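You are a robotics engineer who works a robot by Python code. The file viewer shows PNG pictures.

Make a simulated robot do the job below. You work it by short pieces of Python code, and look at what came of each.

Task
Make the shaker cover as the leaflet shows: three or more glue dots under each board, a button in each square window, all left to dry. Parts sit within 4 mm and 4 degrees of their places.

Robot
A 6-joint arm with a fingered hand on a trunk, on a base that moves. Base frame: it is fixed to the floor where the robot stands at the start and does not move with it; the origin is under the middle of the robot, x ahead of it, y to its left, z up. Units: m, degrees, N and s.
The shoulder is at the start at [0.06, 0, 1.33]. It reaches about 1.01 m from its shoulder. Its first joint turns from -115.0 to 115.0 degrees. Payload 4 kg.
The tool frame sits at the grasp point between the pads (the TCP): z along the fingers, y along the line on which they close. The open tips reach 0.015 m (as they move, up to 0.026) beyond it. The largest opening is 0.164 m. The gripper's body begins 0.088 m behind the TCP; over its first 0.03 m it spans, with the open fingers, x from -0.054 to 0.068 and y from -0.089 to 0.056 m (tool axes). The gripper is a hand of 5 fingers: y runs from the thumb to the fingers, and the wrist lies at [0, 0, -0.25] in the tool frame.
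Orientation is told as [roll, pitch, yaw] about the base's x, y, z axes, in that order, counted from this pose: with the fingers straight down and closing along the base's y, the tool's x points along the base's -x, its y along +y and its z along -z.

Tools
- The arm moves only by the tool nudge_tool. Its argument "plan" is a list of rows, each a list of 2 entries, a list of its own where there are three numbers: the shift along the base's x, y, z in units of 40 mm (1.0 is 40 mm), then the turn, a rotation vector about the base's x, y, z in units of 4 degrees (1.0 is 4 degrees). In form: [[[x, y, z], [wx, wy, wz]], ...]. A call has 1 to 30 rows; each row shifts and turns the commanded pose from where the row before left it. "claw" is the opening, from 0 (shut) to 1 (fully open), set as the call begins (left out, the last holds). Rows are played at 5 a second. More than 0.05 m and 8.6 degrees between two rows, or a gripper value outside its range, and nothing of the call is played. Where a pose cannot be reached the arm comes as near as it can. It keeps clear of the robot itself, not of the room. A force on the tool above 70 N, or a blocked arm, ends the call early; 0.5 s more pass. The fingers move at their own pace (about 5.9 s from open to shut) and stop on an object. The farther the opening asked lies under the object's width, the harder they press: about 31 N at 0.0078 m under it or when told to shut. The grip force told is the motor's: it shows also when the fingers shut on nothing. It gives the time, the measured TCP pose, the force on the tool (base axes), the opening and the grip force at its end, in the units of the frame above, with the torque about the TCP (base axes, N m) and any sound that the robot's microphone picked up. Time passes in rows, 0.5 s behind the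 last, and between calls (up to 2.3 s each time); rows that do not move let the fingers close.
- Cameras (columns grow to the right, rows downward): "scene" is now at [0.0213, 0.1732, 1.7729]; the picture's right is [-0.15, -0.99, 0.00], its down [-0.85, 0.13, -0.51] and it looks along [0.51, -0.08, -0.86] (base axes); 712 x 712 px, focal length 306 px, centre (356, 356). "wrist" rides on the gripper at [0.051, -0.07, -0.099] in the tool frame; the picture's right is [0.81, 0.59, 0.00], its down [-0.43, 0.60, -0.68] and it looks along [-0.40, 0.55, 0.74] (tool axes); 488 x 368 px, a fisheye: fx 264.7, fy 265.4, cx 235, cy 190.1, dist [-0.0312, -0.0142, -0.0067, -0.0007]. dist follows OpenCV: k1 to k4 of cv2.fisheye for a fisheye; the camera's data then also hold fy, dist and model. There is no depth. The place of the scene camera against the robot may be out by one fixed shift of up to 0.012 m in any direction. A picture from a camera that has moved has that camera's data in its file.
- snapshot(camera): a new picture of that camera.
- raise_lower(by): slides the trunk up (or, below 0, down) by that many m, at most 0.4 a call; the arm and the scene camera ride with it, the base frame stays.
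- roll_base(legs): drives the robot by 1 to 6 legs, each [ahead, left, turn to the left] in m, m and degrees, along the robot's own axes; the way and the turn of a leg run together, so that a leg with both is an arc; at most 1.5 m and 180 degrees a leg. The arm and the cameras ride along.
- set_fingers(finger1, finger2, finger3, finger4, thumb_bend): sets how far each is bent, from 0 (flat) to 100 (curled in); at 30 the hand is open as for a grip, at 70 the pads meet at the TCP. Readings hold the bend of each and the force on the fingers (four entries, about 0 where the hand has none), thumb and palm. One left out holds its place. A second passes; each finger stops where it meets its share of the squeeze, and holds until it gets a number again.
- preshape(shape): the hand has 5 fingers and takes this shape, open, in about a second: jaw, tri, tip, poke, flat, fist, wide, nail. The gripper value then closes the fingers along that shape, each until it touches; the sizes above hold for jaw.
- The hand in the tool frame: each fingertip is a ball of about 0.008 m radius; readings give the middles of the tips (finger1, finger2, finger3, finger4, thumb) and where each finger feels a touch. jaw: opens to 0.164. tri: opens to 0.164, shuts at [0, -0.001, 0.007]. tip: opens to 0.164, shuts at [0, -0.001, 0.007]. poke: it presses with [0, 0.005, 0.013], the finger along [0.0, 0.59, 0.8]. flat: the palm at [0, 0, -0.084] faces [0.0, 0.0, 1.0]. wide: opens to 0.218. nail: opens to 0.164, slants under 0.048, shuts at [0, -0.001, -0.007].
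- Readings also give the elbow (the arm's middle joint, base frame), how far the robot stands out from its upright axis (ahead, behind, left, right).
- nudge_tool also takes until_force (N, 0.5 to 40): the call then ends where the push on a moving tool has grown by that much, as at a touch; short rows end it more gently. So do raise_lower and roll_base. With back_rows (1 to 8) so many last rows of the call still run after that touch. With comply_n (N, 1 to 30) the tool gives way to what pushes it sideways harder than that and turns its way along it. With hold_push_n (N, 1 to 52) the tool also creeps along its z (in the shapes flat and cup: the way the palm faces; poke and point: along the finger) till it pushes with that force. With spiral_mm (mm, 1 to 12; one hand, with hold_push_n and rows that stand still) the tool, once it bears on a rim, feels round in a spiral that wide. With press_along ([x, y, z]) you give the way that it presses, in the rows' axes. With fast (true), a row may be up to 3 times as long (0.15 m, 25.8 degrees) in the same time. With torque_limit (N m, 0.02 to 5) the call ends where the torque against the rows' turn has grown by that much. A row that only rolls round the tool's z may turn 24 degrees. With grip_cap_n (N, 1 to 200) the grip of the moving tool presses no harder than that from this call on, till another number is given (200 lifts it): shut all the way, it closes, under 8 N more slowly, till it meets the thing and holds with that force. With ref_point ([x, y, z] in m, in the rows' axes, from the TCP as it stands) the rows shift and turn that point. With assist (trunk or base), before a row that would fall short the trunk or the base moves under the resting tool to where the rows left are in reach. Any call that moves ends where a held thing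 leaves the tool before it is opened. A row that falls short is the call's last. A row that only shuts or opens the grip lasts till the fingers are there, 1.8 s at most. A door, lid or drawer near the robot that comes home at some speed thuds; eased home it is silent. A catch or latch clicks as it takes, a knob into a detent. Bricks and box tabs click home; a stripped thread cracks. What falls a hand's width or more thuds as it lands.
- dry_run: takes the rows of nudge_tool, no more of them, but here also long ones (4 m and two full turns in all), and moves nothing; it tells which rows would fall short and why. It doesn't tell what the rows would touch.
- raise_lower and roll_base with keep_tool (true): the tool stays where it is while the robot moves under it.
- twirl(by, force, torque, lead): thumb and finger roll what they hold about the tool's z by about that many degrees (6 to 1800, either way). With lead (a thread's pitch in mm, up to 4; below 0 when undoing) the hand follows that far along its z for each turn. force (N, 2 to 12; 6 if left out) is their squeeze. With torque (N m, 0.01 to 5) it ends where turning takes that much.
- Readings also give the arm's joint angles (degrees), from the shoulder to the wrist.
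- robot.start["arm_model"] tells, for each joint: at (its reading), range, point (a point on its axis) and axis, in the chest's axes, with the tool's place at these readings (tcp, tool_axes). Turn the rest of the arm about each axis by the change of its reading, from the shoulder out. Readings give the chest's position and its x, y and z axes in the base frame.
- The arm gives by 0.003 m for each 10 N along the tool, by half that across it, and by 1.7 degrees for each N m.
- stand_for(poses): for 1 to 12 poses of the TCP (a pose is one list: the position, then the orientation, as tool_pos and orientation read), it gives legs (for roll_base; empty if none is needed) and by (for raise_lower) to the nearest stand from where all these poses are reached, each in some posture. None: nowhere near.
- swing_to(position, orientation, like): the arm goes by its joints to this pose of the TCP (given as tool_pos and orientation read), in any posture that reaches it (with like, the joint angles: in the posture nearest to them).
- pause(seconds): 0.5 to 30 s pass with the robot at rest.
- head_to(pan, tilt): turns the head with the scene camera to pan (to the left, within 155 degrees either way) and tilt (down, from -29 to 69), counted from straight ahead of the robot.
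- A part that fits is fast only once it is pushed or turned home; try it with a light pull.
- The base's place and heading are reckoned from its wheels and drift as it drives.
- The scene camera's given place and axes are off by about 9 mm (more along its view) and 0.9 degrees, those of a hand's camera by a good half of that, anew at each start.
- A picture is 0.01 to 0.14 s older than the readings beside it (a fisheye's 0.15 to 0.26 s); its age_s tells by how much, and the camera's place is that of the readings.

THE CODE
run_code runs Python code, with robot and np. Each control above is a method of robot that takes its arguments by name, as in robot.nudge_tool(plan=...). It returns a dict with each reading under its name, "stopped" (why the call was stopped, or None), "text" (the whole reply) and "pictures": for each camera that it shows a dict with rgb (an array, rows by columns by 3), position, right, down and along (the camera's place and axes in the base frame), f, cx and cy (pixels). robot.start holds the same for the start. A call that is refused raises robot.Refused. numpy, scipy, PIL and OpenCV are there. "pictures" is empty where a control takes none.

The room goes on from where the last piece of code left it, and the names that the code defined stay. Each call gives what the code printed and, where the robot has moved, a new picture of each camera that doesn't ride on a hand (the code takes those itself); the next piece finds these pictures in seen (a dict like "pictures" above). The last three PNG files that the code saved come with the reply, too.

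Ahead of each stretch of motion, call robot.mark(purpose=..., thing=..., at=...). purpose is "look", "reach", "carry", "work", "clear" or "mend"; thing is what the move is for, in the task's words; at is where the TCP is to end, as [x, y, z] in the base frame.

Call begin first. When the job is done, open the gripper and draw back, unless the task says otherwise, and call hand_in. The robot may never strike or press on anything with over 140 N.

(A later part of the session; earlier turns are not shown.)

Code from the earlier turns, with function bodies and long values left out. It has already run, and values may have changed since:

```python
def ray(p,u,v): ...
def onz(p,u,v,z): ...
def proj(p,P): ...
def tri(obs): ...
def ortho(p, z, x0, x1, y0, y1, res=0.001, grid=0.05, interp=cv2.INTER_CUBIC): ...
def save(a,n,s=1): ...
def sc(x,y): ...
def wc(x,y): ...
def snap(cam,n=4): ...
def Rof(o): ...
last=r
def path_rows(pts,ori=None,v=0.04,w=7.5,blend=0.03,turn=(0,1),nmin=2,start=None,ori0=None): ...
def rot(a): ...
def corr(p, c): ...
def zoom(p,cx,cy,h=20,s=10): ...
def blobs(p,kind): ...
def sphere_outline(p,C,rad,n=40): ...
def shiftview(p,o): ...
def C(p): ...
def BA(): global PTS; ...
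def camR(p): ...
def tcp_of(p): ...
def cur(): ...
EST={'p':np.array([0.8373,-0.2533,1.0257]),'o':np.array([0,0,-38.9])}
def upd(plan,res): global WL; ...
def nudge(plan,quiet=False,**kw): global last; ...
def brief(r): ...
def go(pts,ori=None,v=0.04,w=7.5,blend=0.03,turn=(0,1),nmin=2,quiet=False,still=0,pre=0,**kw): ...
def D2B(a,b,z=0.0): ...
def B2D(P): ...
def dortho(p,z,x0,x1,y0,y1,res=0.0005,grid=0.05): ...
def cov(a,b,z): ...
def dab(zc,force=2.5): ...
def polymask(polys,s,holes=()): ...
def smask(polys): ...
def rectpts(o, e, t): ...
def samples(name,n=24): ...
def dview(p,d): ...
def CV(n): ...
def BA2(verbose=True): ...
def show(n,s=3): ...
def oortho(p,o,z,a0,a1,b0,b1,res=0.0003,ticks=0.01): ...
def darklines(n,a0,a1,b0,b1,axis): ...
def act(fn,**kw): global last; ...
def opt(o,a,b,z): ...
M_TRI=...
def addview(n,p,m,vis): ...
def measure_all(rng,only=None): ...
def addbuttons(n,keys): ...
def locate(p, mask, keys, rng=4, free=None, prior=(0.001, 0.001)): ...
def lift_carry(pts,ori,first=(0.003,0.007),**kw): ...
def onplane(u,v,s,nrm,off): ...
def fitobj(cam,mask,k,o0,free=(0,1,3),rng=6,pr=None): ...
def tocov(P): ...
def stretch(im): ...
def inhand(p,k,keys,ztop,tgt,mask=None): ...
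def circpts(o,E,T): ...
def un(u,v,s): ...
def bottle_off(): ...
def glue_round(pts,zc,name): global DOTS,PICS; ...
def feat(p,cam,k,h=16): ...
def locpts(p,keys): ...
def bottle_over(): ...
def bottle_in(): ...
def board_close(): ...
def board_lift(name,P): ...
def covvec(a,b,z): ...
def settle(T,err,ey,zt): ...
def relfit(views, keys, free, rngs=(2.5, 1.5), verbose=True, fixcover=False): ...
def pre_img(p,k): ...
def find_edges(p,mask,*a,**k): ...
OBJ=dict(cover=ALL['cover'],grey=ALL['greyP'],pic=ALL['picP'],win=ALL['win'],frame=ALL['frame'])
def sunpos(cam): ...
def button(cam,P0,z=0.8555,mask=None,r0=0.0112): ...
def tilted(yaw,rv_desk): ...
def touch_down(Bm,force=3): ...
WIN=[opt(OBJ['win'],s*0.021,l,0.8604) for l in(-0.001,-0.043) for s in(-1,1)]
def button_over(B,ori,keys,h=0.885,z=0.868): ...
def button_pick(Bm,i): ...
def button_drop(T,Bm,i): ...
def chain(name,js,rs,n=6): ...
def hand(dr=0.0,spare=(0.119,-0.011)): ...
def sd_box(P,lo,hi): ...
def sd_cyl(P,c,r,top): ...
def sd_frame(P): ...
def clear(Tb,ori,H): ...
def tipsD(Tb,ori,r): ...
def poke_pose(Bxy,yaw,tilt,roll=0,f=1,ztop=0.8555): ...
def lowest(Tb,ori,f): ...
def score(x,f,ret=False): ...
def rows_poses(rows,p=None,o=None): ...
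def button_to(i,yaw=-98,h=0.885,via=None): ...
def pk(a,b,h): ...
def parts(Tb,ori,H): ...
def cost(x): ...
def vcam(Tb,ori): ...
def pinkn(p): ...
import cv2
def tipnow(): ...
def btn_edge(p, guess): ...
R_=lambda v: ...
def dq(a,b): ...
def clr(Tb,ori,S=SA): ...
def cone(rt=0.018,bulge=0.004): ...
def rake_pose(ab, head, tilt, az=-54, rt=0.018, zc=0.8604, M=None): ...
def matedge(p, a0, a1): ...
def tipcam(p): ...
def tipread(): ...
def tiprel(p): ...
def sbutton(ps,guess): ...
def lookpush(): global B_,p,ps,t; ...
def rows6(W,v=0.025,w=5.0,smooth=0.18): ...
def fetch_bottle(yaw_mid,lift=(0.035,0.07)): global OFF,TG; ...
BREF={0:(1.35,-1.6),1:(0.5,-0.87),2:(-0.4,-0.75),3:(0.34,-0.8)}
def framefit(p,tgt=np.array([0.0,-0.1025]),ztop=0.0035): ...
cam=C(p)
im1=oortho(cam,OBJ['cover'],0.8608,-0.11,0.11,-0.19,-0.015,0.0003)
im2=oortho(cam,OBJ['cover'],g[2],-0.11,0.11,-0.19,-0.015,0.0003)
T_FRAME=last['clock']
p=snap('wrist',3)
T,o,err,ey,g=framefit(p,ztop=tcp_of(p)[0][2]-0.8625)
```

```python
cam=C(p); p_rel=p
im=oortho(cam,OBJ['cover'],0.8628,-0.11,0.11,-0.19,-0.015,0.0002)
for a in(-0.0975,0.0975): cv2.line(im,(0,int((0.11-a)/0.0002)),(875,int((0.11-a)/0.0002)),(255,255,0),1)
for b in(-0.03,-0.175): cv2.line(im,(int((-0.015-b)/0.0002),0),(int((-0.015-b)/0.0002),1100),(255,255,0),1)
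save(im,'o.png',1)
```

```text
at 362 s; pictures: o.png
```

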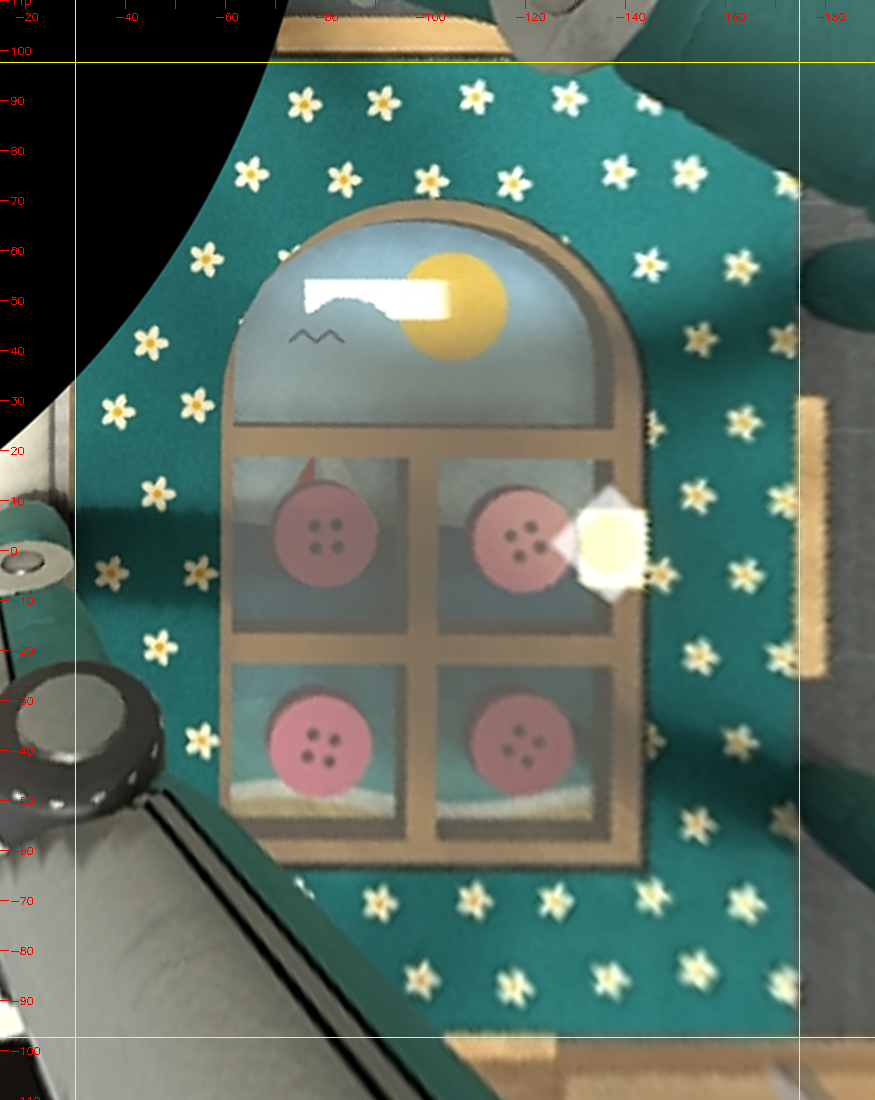

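```python
e=EST['p'].copy(); PE=e+D2B(0.0,-0.02,0.17)
robot.mark(purpose='clear',thing='frame',at=list(map(float,PE)))
go([e+[0,0,0.05],PE],None,v=0.025,blend=0.02,still=2,claw=1.0)
for s_ in (30,30,12): r=robot.pause(seconds=s_)
last=r; print(r['clock']-T_FRAME, r['text'])
p=snap('wrist',4); save(p['rgb'],'w.png',2)
ps=snap('scene',8); save(ps['rgb'][170:430,210:560],'s.png',3)
save(oortho(C(ps),OBJ['cover'],0.8628,-0.12,0.12,-0.2,0.2,0.0004),'o.png',1)
```

```text
t 363.9 pos [0.6071, -0.0893, 1.0433] ori [0.1, -0.1, -164.0] F [-0.5, 0.3, 0.2] T [-0.04, 0.03, -0.02] open 0.1638 grip 0.1 ff [0.0, 0.0, 0.0, 0.0, 0.0, 0.0] bend [0.0, 30.0, 30.0, 4.0, 30.0] q [15.2, 13.6, 0.0, 116.5, -0.1, 49.8, 73.5] stopped None ['mean force: [-0.33, -0.21, -0.26]']
   pred [ 0.609  -0.0915  1.0416] cam [ 0.607  -0.0898  1.0435] [   0.18    0.05 -163.81] est [ 0.6078 -0.0903  1.0427]
74.29999999999995 clock: 435.9
tool_pos: [0.6071, -0.0892, 1.0431]
orientation: [0.1, -0.1, -164.0]
wrist_force: [-0.6, 0.2, 0.2]
mean force: [-0.01, 0.02, 0.01]
wrist_torque: [0.0, -0.02, 0.02]
opening: 0.1638
gripper_force: 0.0
shape: tri
bend: [0.0, 30.0, 30.0, 4.0, 30.0]
finger forces: [0.0, 0.0, 0.1, 0.0, 0.0, 0.1]
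fingertips: [[0.1124, -0.0358, -0.0111], [0.0529, 0.0726, 0.0063], [-0.053, 0.0729, 0.0069], [-0.1092, -0.0343, -0.0078], [0.0002, -0.091, 0.007]]
joint angles: [15.1, 13.6, 0.0, 116.5, -0.1, 49.8, 73.5]
elbow: [0.2715, -0.0835, 1.5246]
trunk travel left (down, up): [-0.718, 0.272]
robot x, y, heading: [0.0916, -0.1024, 14.6]
stands out: [0.626, 0.332, 0.308, 0.32]
chest position: [0.0923, -0.0995, 1.1898]
chest axes: [[0.9676, 0.2525, -0.0011], [-0.2525, 0.9676, -0.0005], [0.001, 0.0007, 1.0]]
head pan, tilt: [-8.8, 59.0]
at 436 s; pictures: scene, w.png, s.png, o.png
```

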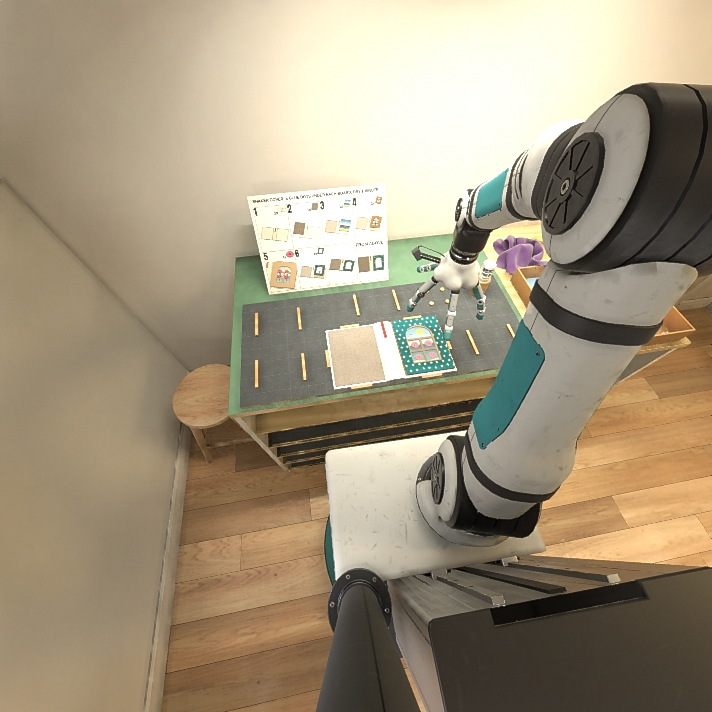

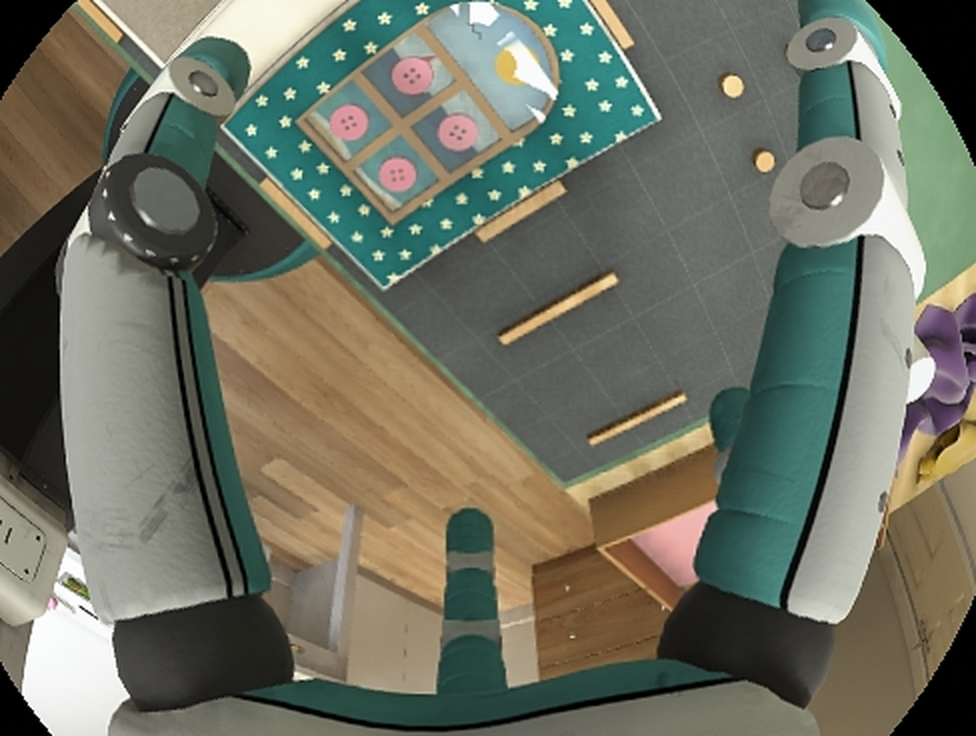

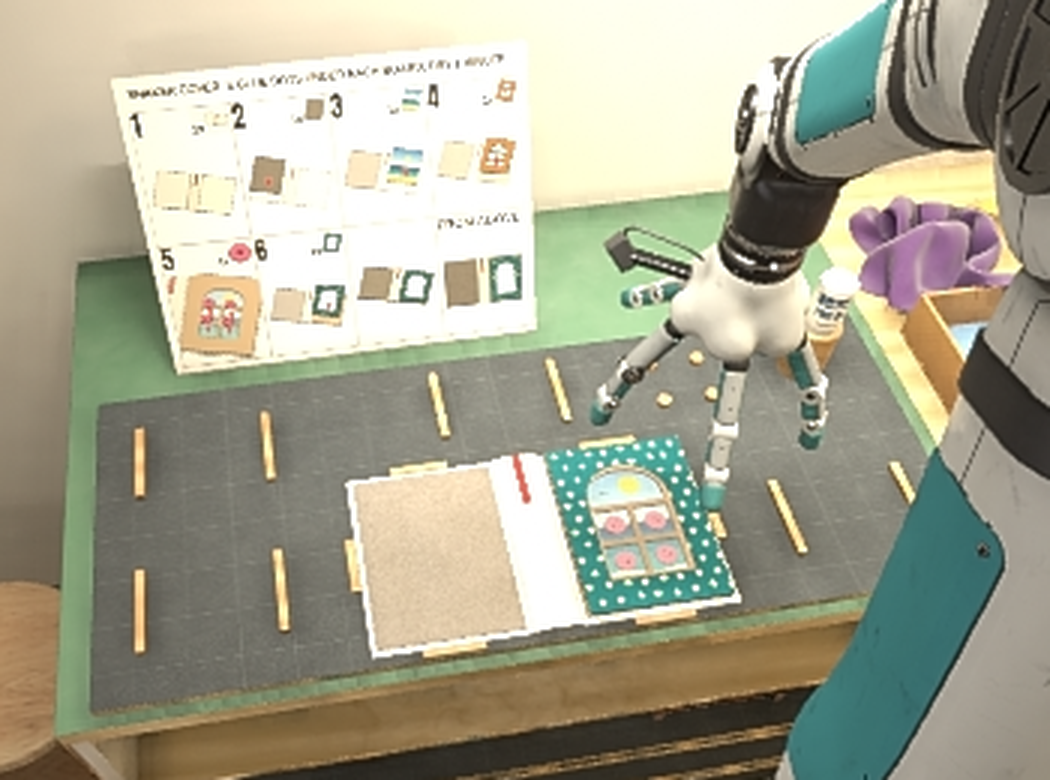

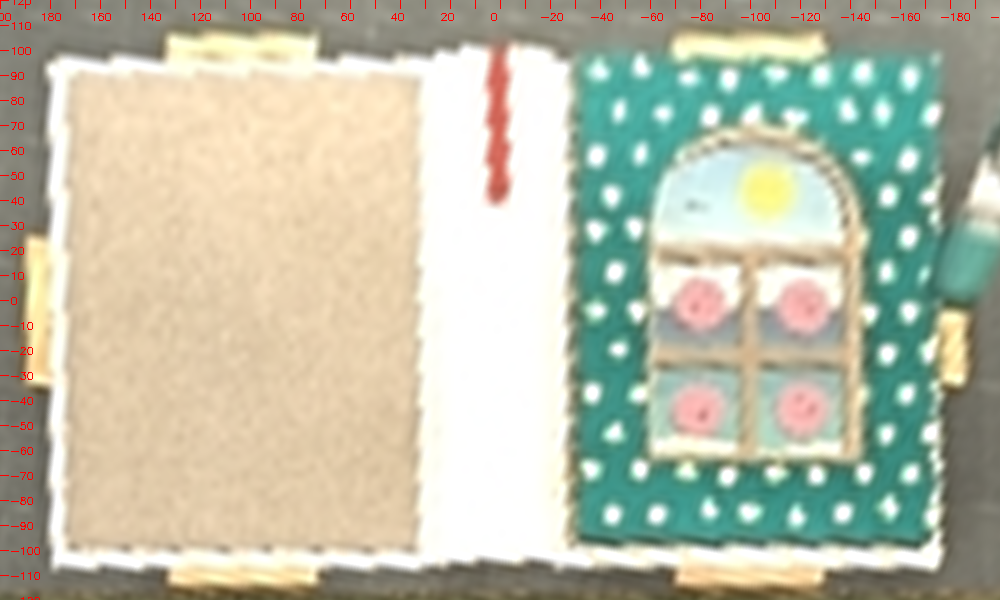

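```python
OBJ['frame']=np.r_[B2D(opt(OBJ['cover'],0.001,-0.1025,0.8628)),OBJ['cover'][3]-np.pi/2,0.145,0.195]
ob,dv=relfit([(p,M_TRI)],['cover','frame'],['frame'])
im=oortho(dview(C(p),dv[0]),OBJ['cover'],0.8628,-0.11,0.11,-0.19,-0.015,0.00025)
for a in(-0.0975,0.0975): cv2.line(im,(0,int((0.11-a)/0.00025)),(875,int((0.11-a)/0.00025)),(255,255,0),1)
for b in(-0.03,-0.175): cv2.line(im,(int((-0.015-b)/0.00025),0),(int((-0.015-b)/0.00025),1100),(255,255,0),1)
save(im,'o.png',1)
```

```text
rms 0.36 [array([ 1.4, -0.2, -0.8])]
cover 44 [ 0.5612 -0.1155  0.8543  0.0195] in cover (mm) [0. 0. 0.] deg 0.00
frame 5 [ 0.5641 -0.2175  0.8628 -1.5509] in cover (mm) [   1.  -102.1    8.5] deg -89.98
at 436 s; pictures: o.png
```

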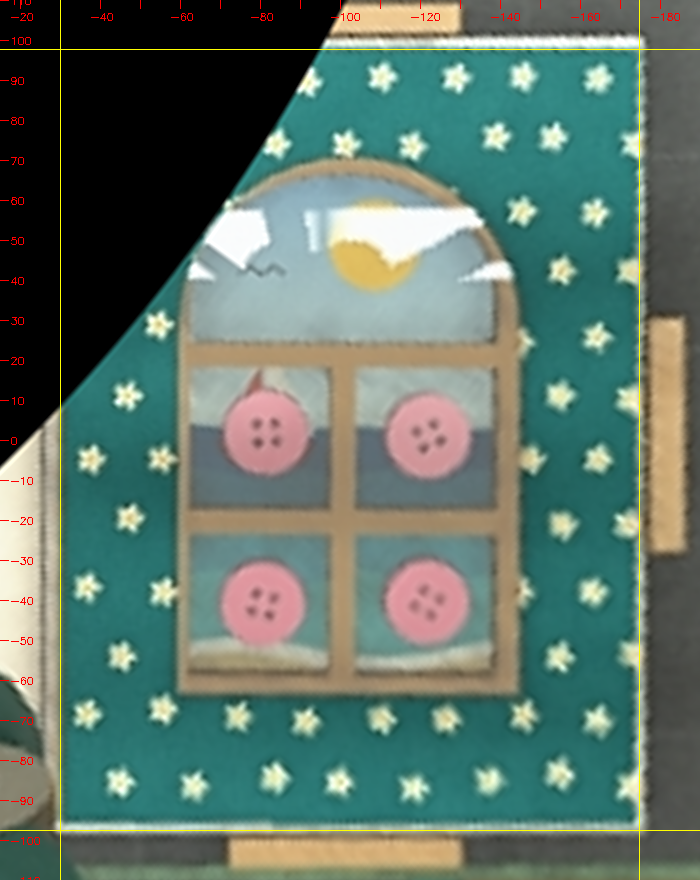

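Request:
hand_in()

```text
Handed in.
```

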